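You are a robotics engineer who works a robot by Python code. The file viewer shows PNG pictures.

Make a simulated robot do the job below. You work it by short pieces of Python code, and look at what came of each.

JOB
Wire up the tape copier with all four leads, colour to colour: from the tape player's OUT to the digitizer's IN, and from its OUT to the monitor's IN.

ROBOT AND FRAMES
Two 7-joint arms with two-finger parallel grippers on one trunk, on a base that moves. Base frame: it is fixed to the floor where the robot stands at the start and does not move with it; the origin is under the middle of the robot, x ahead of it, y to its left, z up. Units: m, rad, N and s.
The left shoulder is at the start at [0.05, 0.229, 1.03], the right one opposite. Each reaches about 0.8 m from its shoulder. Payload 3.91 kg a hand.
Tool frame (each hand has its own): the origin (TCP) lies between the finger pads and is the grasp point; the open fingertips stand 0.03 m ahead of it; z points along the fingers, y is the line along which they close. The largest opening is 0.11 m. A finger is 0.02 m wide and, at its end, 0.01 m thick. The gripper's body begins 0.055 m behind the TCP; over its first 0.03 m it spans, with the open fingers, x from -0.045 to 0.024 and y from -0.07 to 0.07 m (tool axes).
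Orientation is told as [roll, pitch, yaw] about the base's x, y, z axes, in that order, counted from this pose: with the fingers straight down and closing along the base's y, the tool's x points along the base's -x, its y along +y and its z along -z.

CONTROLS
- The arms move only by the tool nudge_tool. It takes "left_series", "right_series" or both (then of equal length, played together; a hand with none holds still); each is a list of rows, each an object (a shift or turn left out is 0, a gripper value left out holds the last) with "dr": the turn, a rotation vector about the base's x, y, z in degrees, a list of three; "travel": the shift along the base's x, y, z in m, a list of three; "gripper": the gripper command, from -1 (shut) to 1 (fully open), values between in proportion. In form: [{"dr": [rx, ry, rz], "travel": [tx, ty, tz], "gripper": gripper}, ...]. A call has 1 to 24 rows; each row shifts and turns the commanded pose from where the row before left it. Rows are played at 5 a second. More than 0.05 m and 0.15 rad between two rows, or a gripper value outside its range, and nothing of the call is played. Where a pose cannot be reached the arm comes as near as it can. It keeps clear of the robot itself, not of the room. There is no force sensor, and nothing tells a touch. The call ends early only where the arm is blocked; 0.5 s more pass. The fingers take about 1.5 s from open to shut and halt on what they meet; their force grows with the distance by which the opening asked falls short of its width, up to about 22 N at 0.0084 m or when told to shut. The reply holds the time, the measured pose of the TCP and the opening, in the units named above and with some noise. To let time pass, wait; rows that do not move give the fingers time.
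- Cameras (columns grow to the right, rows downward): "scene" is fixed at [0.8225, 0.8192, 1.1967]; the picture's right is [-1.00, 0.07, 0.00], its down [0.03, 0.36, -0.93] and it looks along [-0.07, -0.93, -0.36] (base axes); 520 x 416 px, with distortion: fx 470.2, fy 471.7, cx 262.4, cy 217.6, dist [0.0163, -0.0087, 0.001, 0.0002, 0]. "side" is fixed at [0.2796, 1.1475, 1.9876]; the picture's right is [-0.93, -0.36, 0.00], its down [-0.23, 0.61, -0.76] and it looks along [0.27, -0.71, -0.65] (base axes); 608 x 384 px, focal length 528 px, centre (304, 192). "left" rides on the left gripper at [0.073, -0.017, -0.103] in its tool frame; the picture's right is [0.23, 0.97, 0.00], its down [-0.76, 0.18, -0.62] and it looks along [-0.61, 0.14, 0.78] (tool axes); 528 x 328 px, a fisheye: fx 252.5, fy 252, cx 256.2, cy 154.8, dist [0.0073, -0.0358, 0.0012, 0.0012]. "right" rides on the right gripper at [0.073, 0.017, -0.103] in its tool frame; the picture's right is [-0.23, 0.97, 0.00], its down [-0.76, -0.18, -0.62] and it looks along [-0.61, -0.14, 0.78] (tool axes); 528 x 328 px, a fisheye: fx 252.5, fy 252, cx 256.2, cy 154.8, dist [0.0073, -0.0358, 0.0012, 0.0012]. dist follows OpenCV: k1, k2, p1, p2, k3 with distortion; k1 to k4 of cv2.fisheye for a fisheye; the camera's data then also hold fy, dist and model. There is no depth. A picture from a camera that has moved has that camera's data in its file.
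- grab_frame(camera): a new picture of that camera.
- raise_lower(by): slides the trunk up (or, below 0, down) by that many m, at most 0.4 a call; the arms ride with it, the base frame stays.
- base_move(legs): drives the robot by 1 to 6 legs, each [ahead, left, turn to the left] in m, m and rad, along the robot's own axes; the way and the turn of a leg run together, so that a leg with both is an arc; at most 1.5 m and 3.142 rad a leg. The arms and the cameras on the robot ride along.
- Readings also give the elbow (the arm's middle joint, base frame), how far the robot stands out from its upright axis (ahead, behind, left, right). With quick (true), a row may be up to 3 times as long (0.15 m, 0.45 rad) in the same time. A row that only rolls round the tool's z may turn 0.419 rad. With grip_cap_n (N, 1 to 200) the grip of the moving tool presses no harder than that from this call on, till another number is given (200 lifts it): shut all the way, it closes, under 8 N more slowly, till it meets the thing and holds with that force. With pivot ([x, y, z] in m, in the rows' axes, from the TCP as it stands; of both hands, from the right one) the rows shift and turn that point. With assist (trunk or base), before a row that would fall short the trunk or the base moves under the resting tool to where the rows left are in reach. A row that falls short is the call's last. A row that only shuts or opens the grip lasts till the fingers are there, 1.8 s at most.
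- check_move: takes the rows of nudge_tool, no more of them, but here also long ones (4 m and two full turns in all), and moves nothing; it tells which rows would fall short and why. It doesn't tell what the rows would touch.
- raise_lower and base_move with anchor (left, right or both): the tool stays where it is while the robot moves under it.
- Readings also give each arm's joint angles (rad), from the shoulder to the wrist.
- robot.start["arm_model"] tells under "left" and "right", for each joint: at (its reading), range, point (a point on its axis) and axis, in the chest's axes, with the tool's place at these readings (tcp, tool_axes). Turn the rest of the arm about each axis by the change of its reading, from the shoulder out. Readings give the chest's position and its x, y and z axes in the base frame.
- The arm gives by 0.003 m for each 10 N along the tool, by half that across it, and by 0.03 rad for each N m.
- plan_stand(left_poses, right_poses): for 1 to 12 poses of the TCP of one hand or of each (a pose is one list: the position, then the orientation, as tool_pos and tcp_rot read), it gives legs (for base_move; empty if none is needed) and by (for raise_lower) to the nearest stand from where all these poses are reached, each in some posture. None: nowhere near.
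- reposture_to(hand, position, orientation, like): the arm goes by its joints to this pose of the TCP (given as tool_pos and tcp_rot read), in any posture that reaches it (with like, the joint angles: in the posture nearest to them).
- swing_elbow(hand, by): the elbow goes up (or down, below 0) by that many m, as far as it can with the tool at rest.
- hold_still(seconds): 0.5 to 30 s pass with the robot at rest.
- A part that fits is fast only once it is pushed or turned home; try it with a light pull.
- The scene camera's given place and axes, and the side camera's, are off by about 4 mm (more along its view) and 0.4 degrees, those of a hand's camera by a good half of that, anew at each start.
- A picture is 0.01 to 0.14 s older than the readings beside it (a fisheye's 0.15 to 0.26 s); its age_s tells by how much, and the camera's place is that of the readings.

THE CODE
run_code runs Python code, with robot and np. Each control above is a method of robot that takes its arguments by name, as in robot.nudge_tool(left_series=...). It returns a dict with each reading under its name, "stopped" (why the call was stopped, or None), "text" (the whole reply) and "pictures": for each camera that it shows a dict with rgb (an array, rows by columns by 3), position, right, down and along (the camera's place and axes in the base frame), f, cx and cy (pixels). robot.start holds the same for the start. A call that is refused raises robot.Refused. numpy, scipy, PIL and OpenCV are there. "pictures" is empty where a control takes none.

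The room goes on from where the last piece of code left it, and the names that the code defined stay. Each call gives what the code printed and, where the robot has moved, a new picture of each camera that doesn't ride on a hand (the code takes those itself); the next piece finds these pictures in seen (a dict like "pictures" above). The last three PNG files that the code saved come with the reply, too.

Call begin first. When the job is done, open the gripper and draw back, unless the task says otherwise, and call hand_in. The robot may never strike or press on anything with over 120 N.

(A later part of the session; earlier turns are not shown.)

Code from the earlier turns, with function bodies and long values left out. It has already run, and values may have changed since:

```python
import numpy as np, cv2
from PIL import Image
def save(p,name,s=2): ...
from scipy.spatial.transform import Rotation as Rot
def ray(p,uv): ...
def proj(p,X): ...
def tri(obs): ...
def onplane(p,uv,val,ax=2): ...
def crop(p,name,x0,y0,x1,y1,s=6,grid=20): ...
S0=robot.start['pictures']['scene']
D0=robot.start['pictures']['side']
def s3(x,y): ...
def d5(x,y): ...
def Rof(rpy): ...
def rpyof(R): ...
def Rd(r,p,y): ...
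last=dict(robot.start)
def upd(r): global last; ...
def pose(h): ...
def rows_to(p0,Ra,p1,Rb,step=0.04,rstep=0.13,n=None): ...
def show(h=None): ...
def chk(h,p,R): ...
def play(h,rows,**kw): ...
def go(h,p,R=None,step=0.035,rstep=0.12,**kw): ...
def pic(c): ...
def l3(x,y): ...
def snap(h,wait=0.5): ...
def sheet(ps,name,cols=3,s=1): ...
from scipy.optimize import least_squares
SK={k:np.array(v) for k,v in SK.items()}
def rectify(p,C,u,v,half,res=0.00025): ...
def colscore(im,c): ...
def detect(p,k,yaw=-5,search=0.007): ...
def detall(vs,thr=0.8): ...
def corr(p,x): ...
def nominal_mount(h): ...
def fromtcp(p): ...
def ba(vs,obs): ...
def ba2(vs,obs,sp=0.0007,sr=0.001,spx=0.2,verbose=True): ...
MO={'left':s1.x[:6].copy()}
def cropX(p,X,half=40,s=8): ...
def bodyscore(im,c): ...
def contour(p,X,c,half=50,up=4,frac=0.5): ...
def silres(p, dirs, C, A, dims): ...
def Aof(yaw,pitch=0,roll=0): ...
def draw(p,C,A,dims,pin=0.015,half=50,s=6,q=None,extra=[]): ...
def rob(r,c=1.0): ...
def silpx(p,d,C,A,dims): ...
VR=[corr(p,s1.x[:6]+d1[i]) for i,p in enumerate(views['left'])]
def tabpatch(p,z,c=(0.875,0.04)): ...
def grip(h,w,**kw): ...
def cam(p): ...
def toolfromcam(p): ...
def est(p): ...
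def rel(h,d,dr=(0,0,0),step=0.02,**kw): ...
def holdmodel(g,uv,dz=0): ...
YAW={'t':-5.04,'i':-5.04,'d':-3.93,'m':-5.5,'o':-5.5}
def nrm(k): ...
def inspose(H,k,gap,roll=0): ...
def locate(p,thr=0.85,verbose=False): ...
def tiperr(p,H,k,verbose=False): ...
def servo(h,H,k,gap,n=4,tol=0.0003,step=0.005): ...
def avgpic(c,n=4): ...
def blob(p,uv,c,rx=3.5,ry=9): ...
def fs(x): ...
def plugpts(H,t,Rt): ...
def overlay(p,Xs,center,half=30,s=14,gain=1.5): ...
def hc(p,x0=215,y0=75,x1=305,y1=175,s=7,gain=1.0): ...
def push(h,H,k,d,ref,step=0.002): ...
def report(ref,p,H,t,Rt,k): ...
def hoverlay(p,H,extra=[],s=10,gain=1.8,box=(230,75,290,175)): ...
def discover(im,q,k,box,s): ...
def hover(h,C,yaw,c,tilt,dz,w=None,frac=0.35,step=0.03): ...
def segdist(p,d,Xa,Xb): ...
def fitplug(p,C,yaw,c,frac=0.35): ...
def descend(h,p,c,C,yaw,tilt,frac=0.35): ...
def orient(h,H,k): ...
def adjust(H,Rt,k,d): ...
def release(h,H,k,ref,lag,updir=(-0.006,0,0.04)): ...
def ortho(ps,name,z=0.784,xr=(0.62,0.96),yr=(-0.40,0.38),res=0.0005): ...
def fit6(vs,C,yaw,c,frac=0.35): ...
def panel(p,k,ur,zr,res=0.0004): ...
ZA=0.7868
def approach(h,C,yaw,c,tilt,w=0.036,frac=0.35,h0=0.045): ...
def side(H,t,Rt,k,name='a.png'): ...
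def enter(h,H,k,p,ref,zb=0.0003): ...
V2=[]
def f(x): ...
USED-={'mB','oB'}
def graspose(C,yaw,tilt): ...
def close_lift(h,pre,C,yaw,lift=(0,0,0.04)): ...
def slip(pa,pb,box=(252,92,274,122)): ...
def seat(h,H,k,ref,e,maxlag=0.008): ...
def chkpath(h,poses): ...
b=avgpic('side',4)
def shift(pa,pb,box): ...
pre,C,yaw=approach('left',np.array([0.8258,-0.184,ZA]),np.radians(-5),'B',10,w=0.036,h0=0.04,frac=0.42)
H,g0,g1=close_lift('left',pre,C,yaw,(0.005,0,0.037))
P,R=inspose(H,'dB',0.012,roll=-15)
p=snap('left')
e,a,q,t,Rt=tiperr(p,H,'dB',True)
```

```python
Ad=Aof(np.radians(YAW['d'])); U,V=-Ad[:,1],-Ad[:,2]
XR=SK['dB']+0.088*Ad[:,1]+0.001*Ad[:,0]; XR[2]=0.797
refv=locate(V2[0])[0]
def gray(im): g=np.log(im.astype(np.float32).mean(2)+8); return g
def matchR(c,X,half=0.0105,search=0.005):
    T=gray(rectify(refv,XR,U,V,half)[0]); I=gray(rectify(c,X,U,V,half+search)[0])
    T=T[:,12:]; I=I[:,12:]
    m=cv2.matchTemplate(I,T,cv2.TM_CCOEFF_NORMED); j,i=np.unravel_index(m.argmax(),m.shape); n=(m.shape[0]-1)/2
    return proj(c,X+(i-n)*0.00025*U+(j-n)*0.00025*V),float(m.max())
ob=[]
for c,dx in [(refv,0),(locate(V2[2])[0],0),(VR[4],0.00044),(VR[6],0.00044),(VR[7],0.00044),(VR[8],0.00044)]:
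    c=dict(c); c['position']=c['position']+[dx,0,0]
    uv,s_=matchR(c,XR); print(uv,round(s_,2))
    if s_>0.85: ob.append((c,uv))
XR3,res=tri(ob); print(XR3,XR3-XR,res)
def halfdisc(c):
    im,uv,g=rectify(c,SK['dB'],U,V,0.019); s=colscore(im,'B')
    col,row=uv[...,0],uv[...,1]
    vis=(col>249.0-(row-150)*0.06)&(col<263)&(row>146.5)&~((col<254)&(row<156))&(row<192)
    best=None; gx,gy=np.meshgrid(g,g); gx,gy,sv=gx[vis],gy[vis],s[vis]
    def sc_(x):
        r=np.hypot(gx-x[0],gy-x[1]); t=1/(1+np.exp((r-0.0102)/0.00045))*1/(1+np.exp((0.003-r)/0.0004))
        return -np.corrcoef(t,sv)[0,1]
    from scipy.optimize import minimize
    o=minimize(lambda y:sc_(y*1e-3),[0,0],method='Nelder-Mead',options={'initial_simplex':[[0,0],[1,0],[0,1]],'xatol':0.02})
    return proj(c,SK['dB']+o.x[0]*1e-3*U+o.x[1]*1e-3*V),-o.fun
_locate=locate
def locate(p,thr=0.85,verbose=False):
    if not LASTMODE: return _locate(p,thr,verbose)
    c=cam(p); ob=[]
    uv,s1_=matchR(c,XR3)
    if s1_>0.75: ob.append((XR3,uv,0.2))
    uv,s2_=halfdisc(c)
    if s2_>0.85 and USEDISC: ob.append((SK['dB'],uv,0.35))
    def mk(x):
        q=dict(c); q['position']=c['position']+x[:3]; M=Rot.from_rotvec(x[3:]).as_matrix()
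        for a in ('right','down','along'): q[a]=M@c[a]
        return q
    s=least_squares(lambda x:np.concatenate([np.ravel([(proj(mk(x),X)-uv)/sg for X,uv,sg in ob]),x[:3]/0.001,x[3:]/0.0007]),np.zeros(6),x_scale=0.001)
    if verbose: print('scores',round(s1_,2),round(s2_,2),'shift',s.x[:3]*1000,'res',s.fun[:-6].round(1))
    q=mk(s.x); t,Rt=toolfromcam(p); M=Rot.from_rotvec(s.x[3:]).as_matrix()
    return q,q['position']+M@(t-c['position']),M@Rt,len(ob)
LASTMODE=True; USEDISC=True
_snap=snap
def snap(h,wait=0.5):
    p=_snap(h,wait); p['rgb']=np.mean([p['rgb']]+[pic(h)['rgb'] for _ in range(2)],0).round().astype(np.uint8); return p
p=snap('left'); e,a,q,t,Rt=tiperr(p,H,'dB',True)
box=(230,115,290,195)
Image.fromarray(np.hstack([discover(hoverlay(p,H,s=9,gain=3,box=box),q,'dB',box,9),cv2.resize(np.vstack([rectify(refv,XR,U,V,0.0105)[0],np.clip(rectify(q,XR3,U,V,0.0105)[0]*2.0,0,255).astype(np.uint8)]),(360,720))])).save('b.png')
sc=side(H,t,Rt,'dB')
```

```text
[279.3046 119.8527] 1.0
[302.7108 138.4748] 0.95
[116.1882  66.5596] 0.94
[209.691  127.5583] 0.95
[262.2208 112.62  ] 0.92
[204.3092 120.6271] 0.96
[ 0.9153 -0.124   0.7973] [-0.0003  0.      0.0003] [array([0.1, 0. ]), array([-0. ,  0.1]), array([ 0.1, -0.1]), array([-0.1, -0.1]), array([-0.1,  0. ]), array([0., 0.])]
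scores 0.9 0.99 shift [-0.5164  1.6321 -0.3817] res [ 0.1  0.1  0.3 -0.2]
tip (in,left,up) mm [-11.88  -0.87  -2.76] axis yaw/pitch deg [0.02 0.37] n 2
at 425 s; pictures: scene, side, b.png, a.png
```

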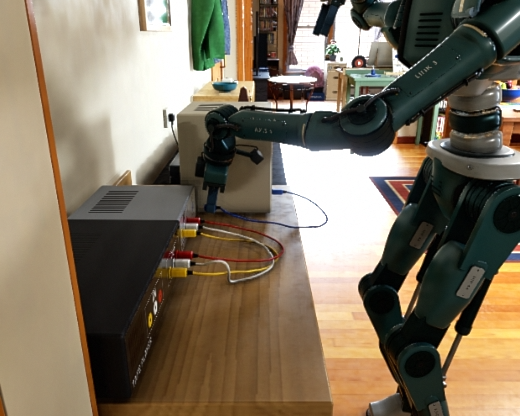

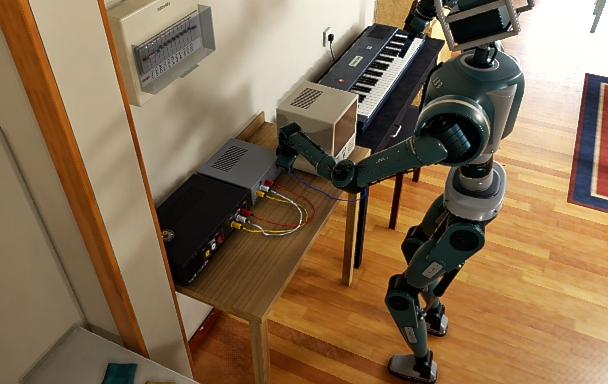

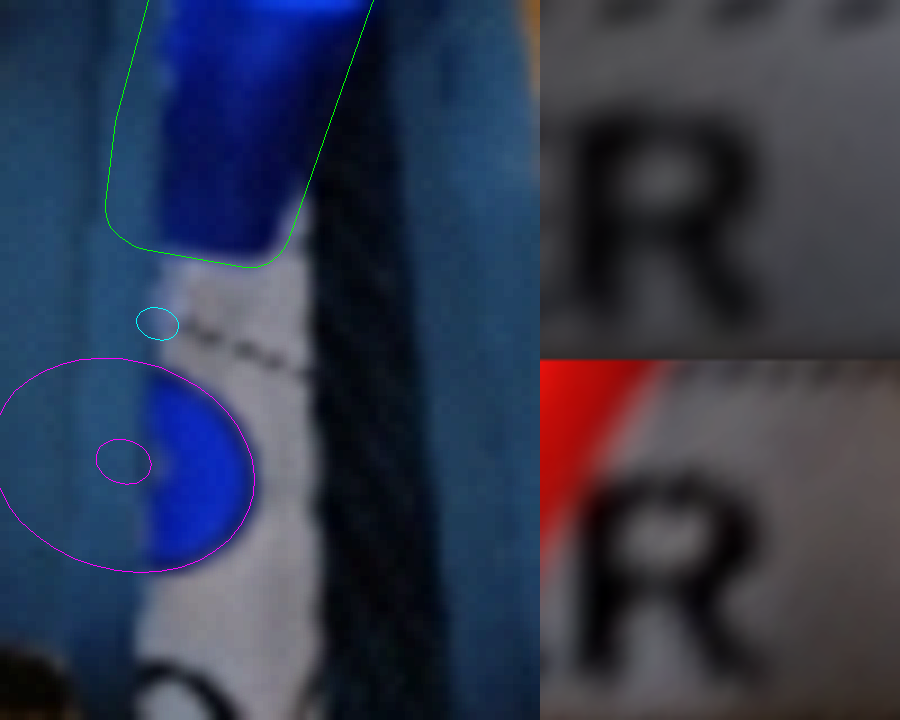

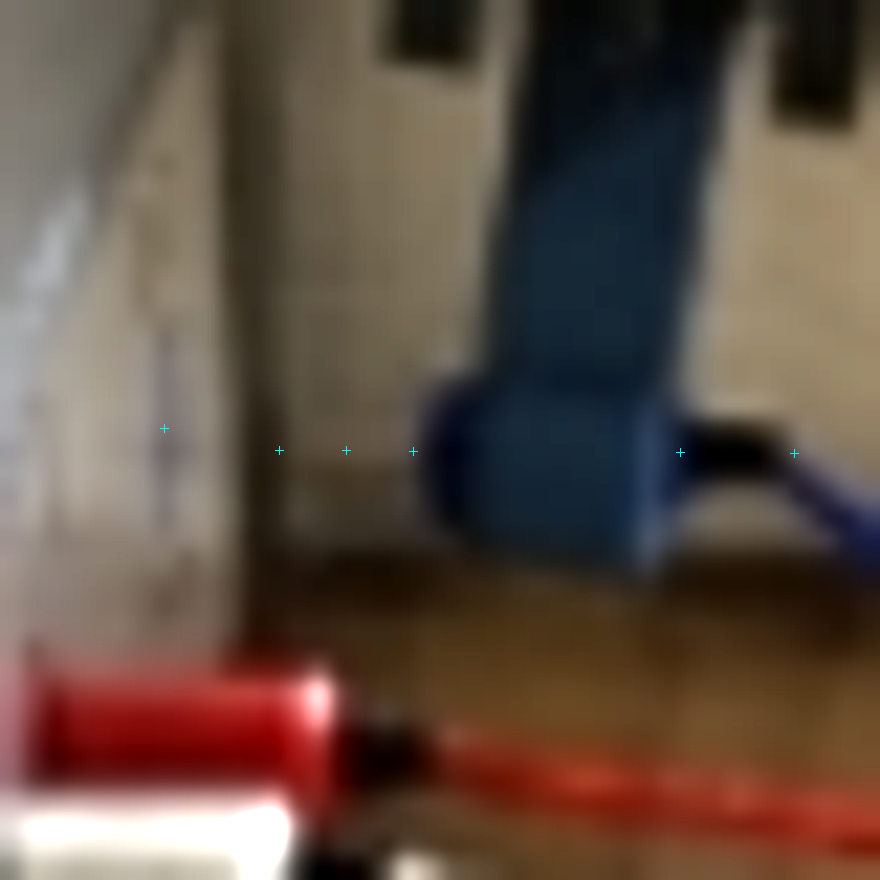

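```python
adjust(H,Rt,'dB',[0.0004,0,0.0001])
p,q,t,Rt=servo('left',H,'dB',0.005,n=3,tol=0.0005); ref=p
e,_,_,_,_=tiperr(p,H,'dB',True)
p,e,t,Rt=push('left',H,'dB',[-0.0015-e[0],-e[1]*0.7,-e[2]*0.7+0.0002],ref)
locate(p,verbose=True)
p,e,t,Rt=push('left',H,'dB',[0.002-e[0],-e[1]*0.6,-e[2]*0.6+0.0002],ref)
locate(p,verbose=True); USEDISC=False
p,e,t,Rt=push('left',H,'dB',[0.003,0,0],ref)
report(ref,p,H,t,Rt,'dB')
```

```text
scores 0.9 0.99 shift [-0.5336  1.6254 -0.3846] res [ 0.1  0.2  0.3 -0.3]
tip (in,left,up) mm [-11.5   -0.76  -2.66] axis yaw/pitch deg [0.03 0.37] n 2
tip (in,left,up) mm [-4.54  0.5  -0.15] axis yaw/pitch deg [0.1  0.37] n 2
scores 0.94 0.99 shift [0.0853 0.0383 0.3297] res [ 0.   0.3 -0.  -0.4]
tip (in,left,up) mm [-4.54  0.5  -0.15] axis yaw/pitch deg [0.1  0.37] n 2
tip (in,left,up) mm [-1.58  0.46  0.89] axis yaw/pitch deg [-0.06  0.39] n 2
   slip px (0.0, 0.0, 0.98) w 0.012
scores 0.89 0.99 shift [-0.6576  1.7577 -0.0851] res [ 0.3 -0.1  0.1  0.2]
tip (in,left,up) mm [1.81 1.02 1.24] axis yaw/pitch deg [0.09 0.25] n 2
   slip px (0.0, -0.2, 0.98) w 0.012
scores 0.93 0.98 shift [-1.0287 -0.0903 -0.2504] res [ 0.2 -0.2 -0.3  0.1]
tip (in,left,up) mm [4.1  0.35 0.4 ] axis yaw/pitch deg [0.09 0.18] n 1
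   slip px (0.0, 0.0, 0.98) w 0.012
at 430 s; pictures: scene, side, a.png
```

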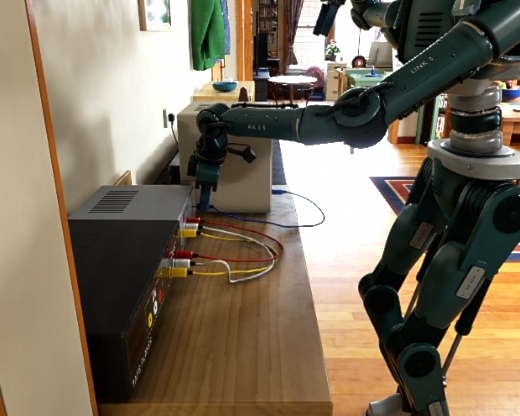

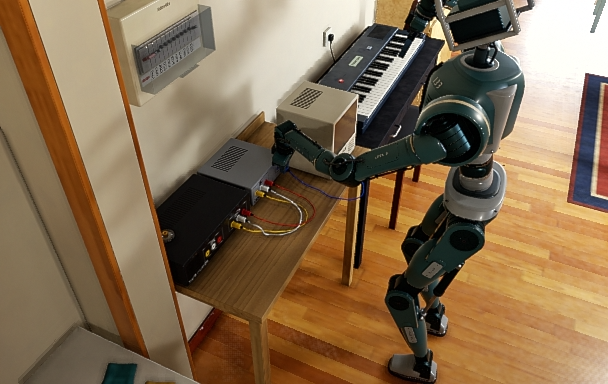

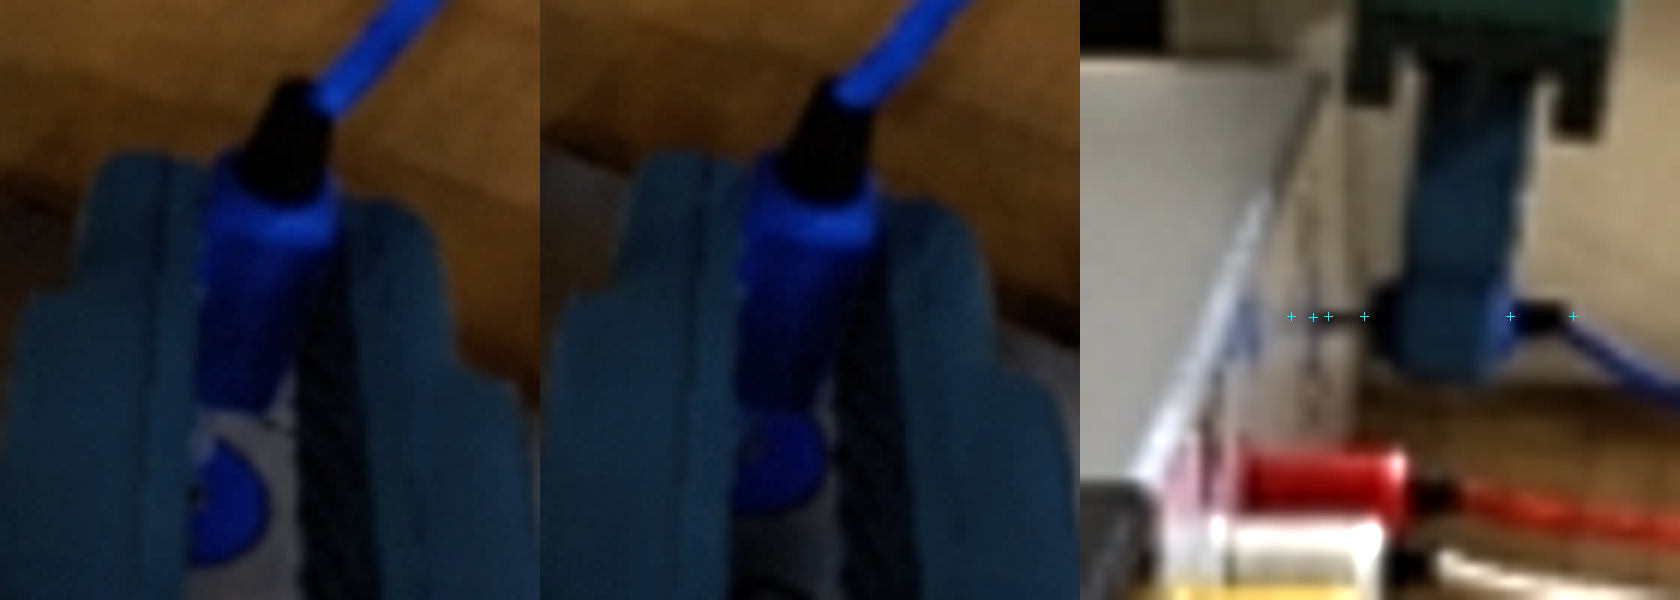

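```python
def depthR(p):
    c=cam(p); uv,s_=matchR(c,XR3); t,Rt=toolfromcam(p); off=c['position']-(t+Rt@H['tip'])
    def f(x):
        q=dict(c); q['position']=SK['dB']+Ad@np.array([x[0],0.0003+x[1],0.0003+x[2]])+off
        return np.concatenate([(proj(q,XR3)-uv)/0.15,x[1:]/0.0002])
    s=least_squares(f,[0.008,0,0],x_scale=0.001); a=Ad.T@Rt@H['ax']
    print('depth',(s.x*1000).round(2),'score',round(s_,2),'reading',(Ad.T@(t+Rt@H['tip']-SK['dB'])*1000).round(1),'pitch',np.degrees(a[2]).round(2),'slip',slip(ref,p))
    return s.x[0]
d=depthR(p); cmd=d+0.001
for i in range(10):
    st=0.003 if d<0.008 else (0.002 if d<0.0128 else 0.0013)
    rel('left',Ad[:,0]*st,step=0.002); cmd+=st; p=snap('left'); d0=d; d=depthR(p)
    if abs(slip(ref,p)[1])>0.9: print('slip'); break
    if d>0.0128 and d-d0<0.00025 and cmd-d>0.0042: print('seated',cmd-d); break
    if cmd-d>0.008: print('lag',cmd-d); break
lag=cmd-d
q,t,Rt,_=locate(p); report(ref,p,H,t,Rt,'dB')
```

```text
depth [4.1  0.06 0.03] score 0.92 reading [ 5.2 -0.2  1.1] pitch 0.18 slip (0.0, 0.0, 0.98)
depth [ 7.27 -0.06 -0.03] score 0.94 reading [ 7.7  0.  -0.3] pitch 0.03 slip (0.0, 0.0, 0.98)
depth [8.59 0.01 0.  ] score 0.92 reading [7.8 0.6 0. ] pitch -0.14 slip (0.0, -0.2, 0.98)
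depth [9.56 0.06 0.03] score 0.91 reading [11.3 -0.   0. ] pitch -0.39 slip (0.0, 0.0, 0.98)
depth [11.43  0.14  0.08] score 0.92 reading [12.6 -0.5  0.7] pitch -0.23 slip (-0.2, -0.2, 0.97)
depth [13.28  0.03  0.02] score 0.93 reading [14.   0.3  0.1] pitch -0.35 slip (0.0, -0.2, 0.97)
depth [14.01 -0.1  -0.05] score 0.91 reading [14.  -1.4  0.5] pitch -0.29 slip (0.0, -0.2, 0.97)
depth [14.05 -0.1  -0.05] score 0.91 reading [14.  -1.4  0.6] pitch -0.38 slip (-0.2, -0.2, 0.96)
seated 0.005650879312785326
at 438 s; pictures: scene, side, a.png
```

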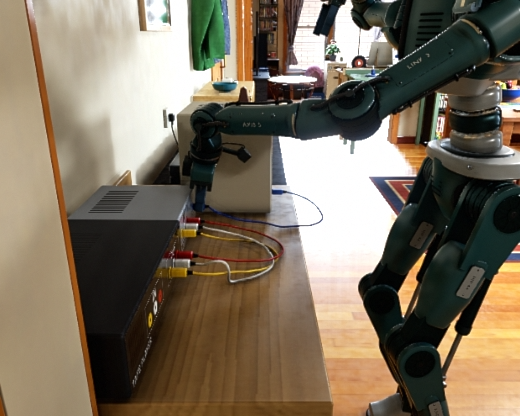

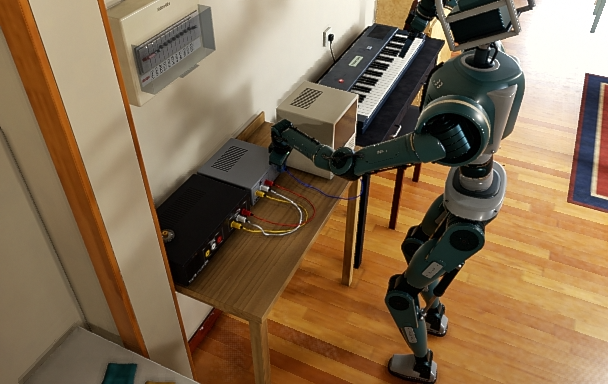

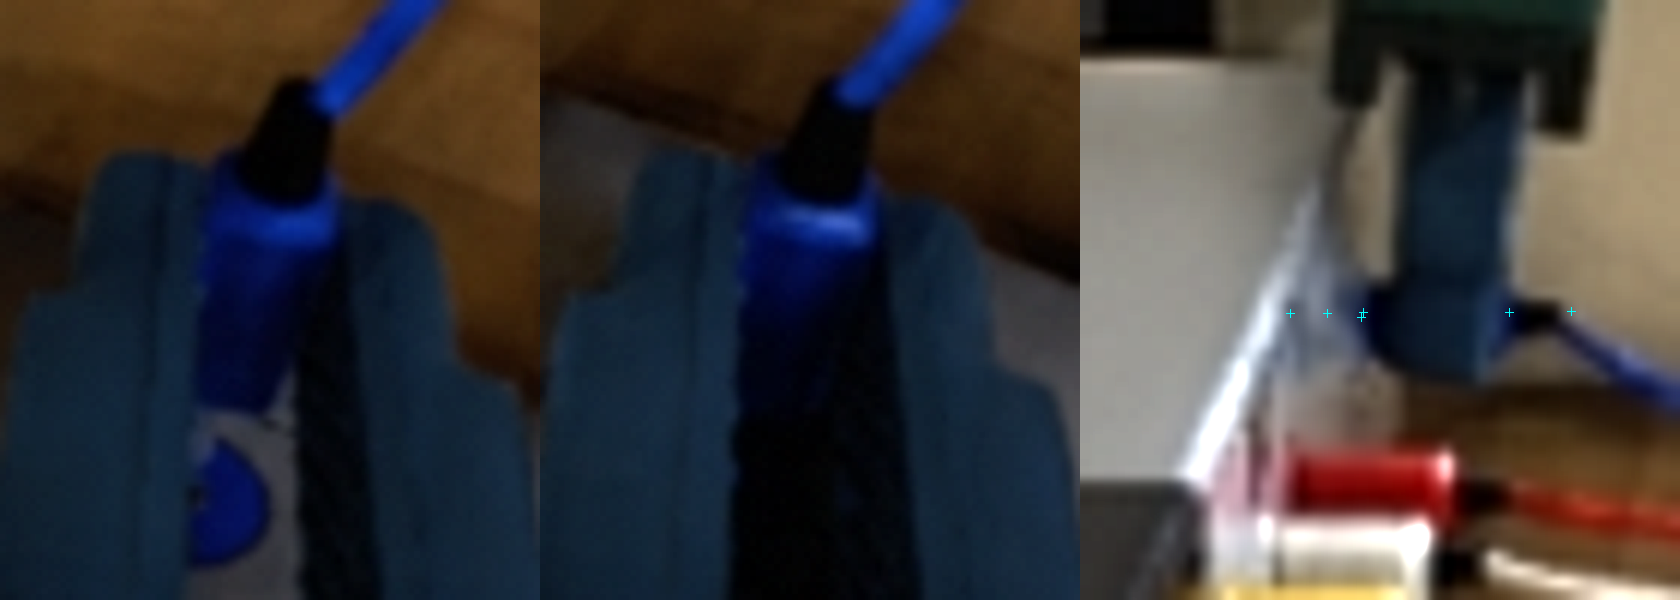

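```python
rel('left',-Ad[:,0]*0.0038,step=0.002); p=snap('left'); depthR(p)
grip('left',0.022); _,Rn=pose('left')
rel('left',-Rn[:,2]*0.045,step=0.008); pr=snap('left')
LASTMODE=False; USED.add('dB')
go('left',[0.83,-0.15,0.91],Rd(0,-15,-8),step=0.02); grip('left',0.11)
F=[]
for P,e in [([0.85,-0.15,0.89],(0,-5,-5)),([0.86,-0.02,0.90],(0,-5,-5)),([0.87,0.075,0.90],(0,-5,-5))]:
    go('left',P,Rd(*e)); F.append(snap('left'))
show('left')
Image.fromarray(np.vstack([hc(f,60,10,460,200,4,1.5) for f in (F[0],F[2])])).save('a.png')
crop(avgpic('scene',4),'c.png',150,170,340,310,8)
```

```text
depth [14.29 -0.03 -0.01] score 0.91 reading [14.7  0.8  0.8] pitch 0.25 slip (0.0, -0.2, 0.97)
ERR left [-0.0026  0.0018 -0.0008] 0.0027427868254553634
left [0.8694 0.0726 0.9004] [-0.3 -4.8 -5.2] w 0.1102 q [ 0.98  0.59 -0.89  1.07  0.98 -1.51  0.21] elb [0.56 0.15 1.09]
at 450 s; pictures: scene, side, a.png, c.png
```

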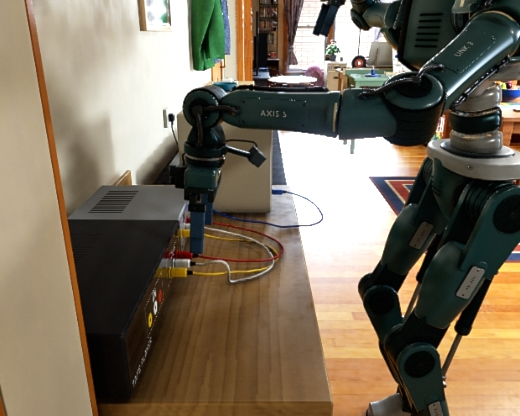

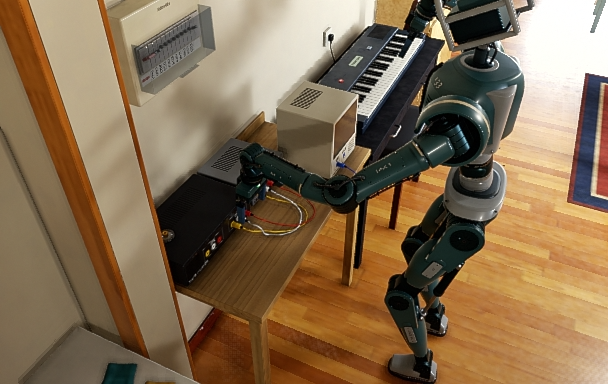

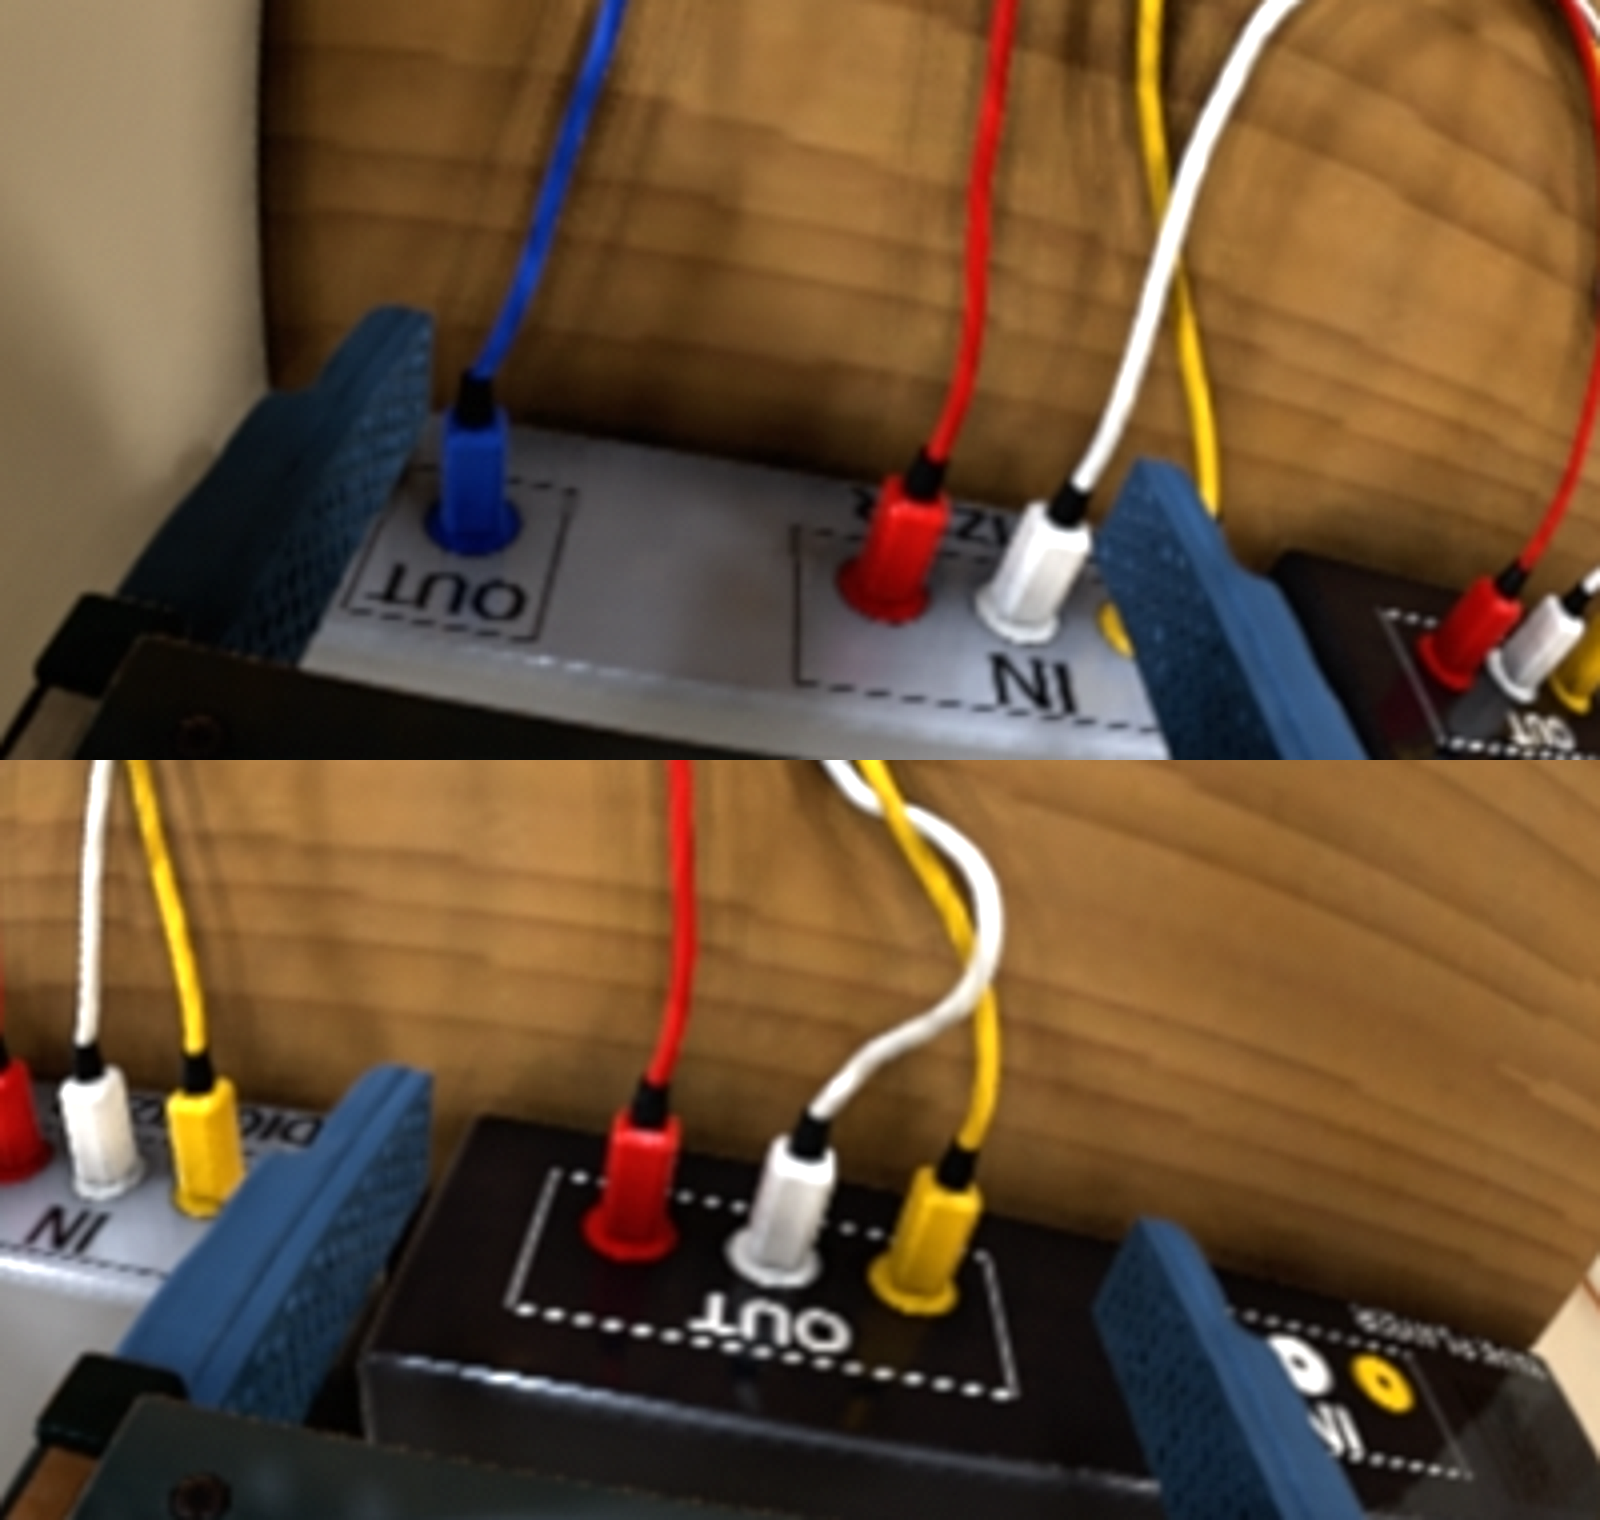

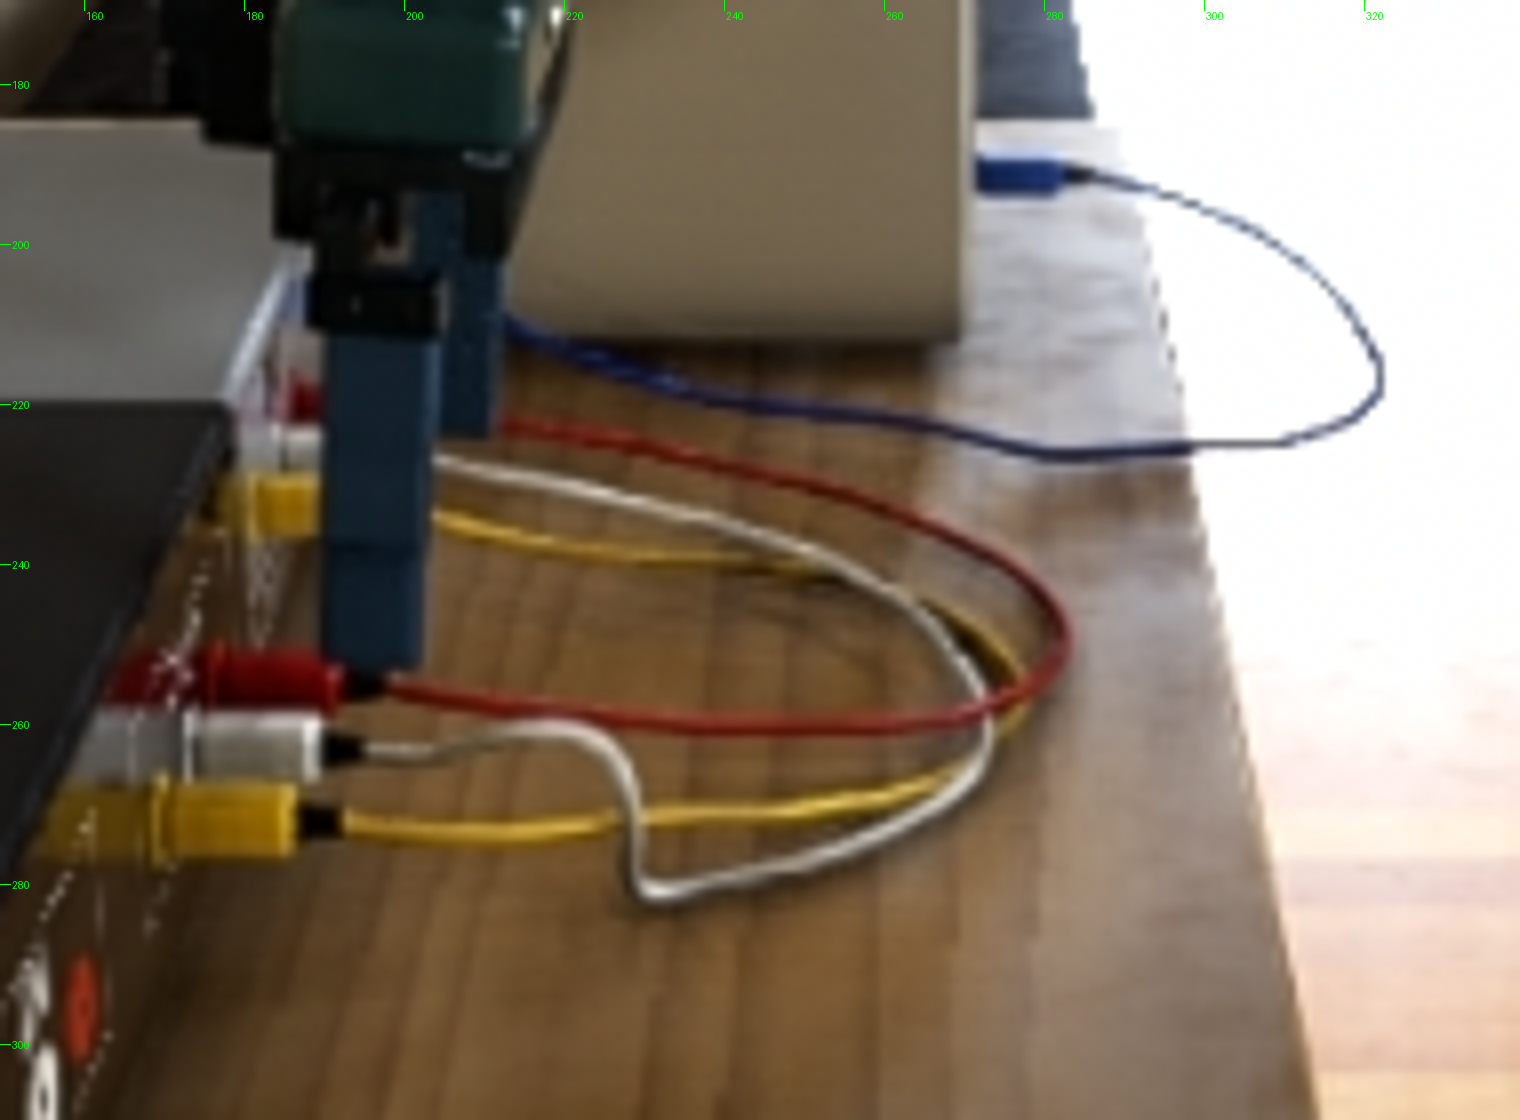

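```python
go('left',[0.82,0.06,0.99],Rd(0,-10,-5))
go('left',[0.70,0.0,1.08],Rd(0,-20,0))
r=upd(robot.base_move(legs=[[-0.22,0,0]])); upd(robot.hold_still(seconds=5)); show(); print(last['robot x, y, heading'])
sc=corr(avgpic('scene',8),MO['scene'])
ks=['tY','tW','tR','dY','dW','dR','dB','mB']
pts=[SK[k]-d*nrm(k) for k in ks for d in (0,0.028,0.0385)]
o1=overlay(sc,pts,SK['dY']-0.02*nrm('dY')+[0,0.02,0],half=46,s=12,gain=1.4)
o2=overlay(sc,pts,SK['mB']-0.02*nrm('mB'),half=23,s=12,gain=1.0)
Image.fromarray(np.hstack([o1,np.vstack([o2,np.zeros_like(o2)])])).save('a.png')
b=avgpic('side',4); crop(b,'c.png',150,70,390,330,4)
print('monitor',shift(D0,b,(285,82,345,125)),'digitizer',shift(D0,b,(205,140,262,178)),'tape',shift(D0,b,(178,236,226,286)))
```

```text
ERR left [0.0007 0.0029 0.0029] 0.004630648610499377
left [0.4792 0.0068 1.0811] [ -0.1 -19.7   0.3] w 0.1102 q [ 0.94  0.97 -0.73  2.23  1.15 -1.83  0.98] elb [0.27 0.24 1.14]
right [ 0.3447 -0.5372  1.2182] [ -0.2 -19.9   0.7] w 0.1098 q [ 1.82  1.48 -1.01  2.47 -1.21  1.86 -2.1 ] elb [ 0.17 -0.78  1.26]
[0.0656, -0.2447, 0.009]
monitor (0.0, 0.0, 0.97) digitizer (0.0, 0.0, 0.99) tape (0.0, 0.0, 0.96)
at 459 s; pictures: scene, side, a.png, c.png
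```

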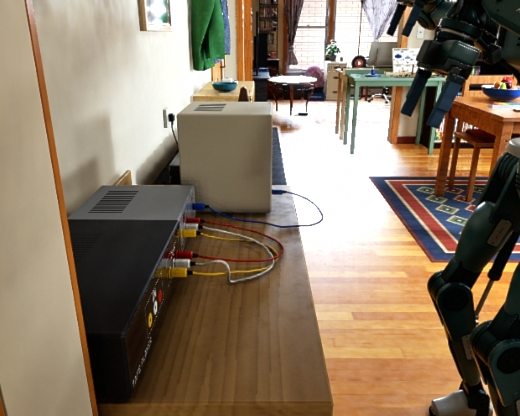

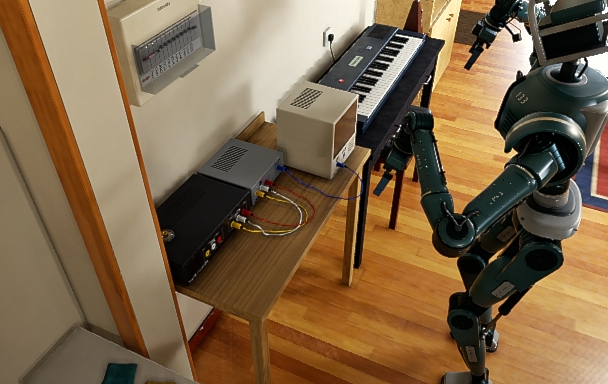

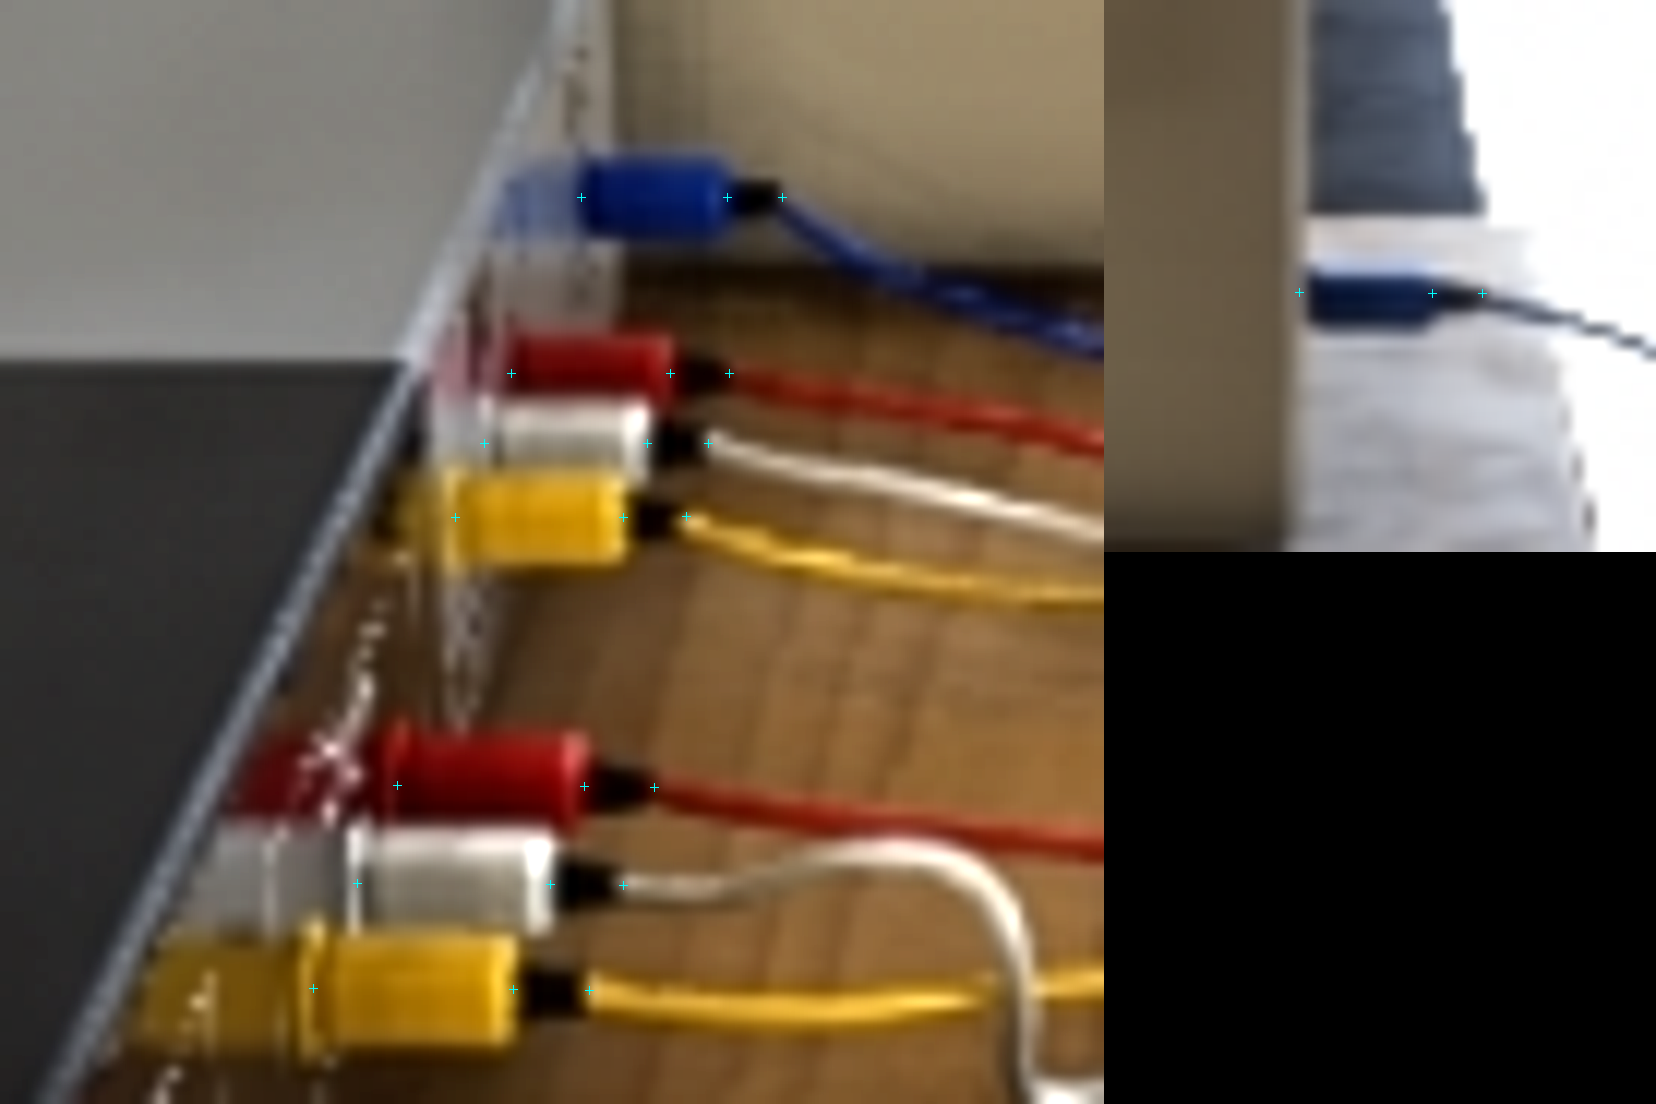

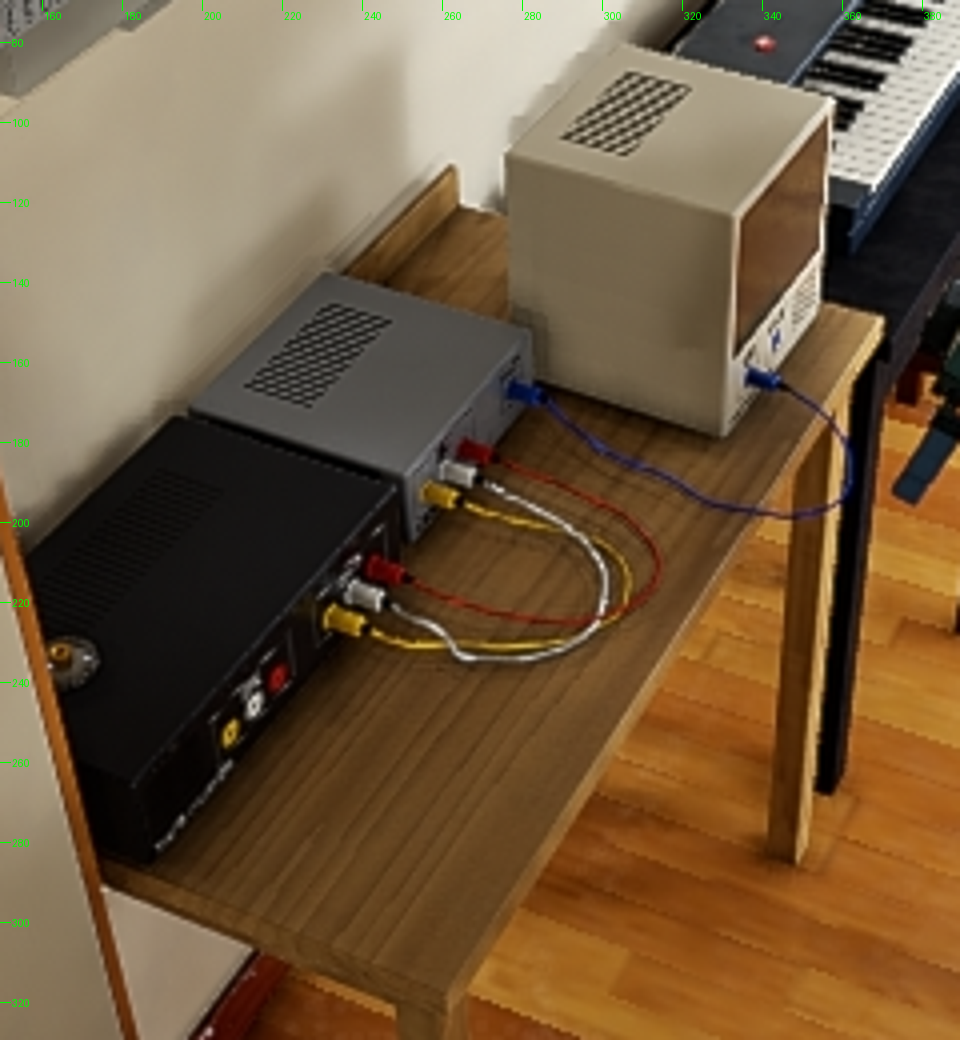

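Request:
hand_in()

```text
Handed in.
```

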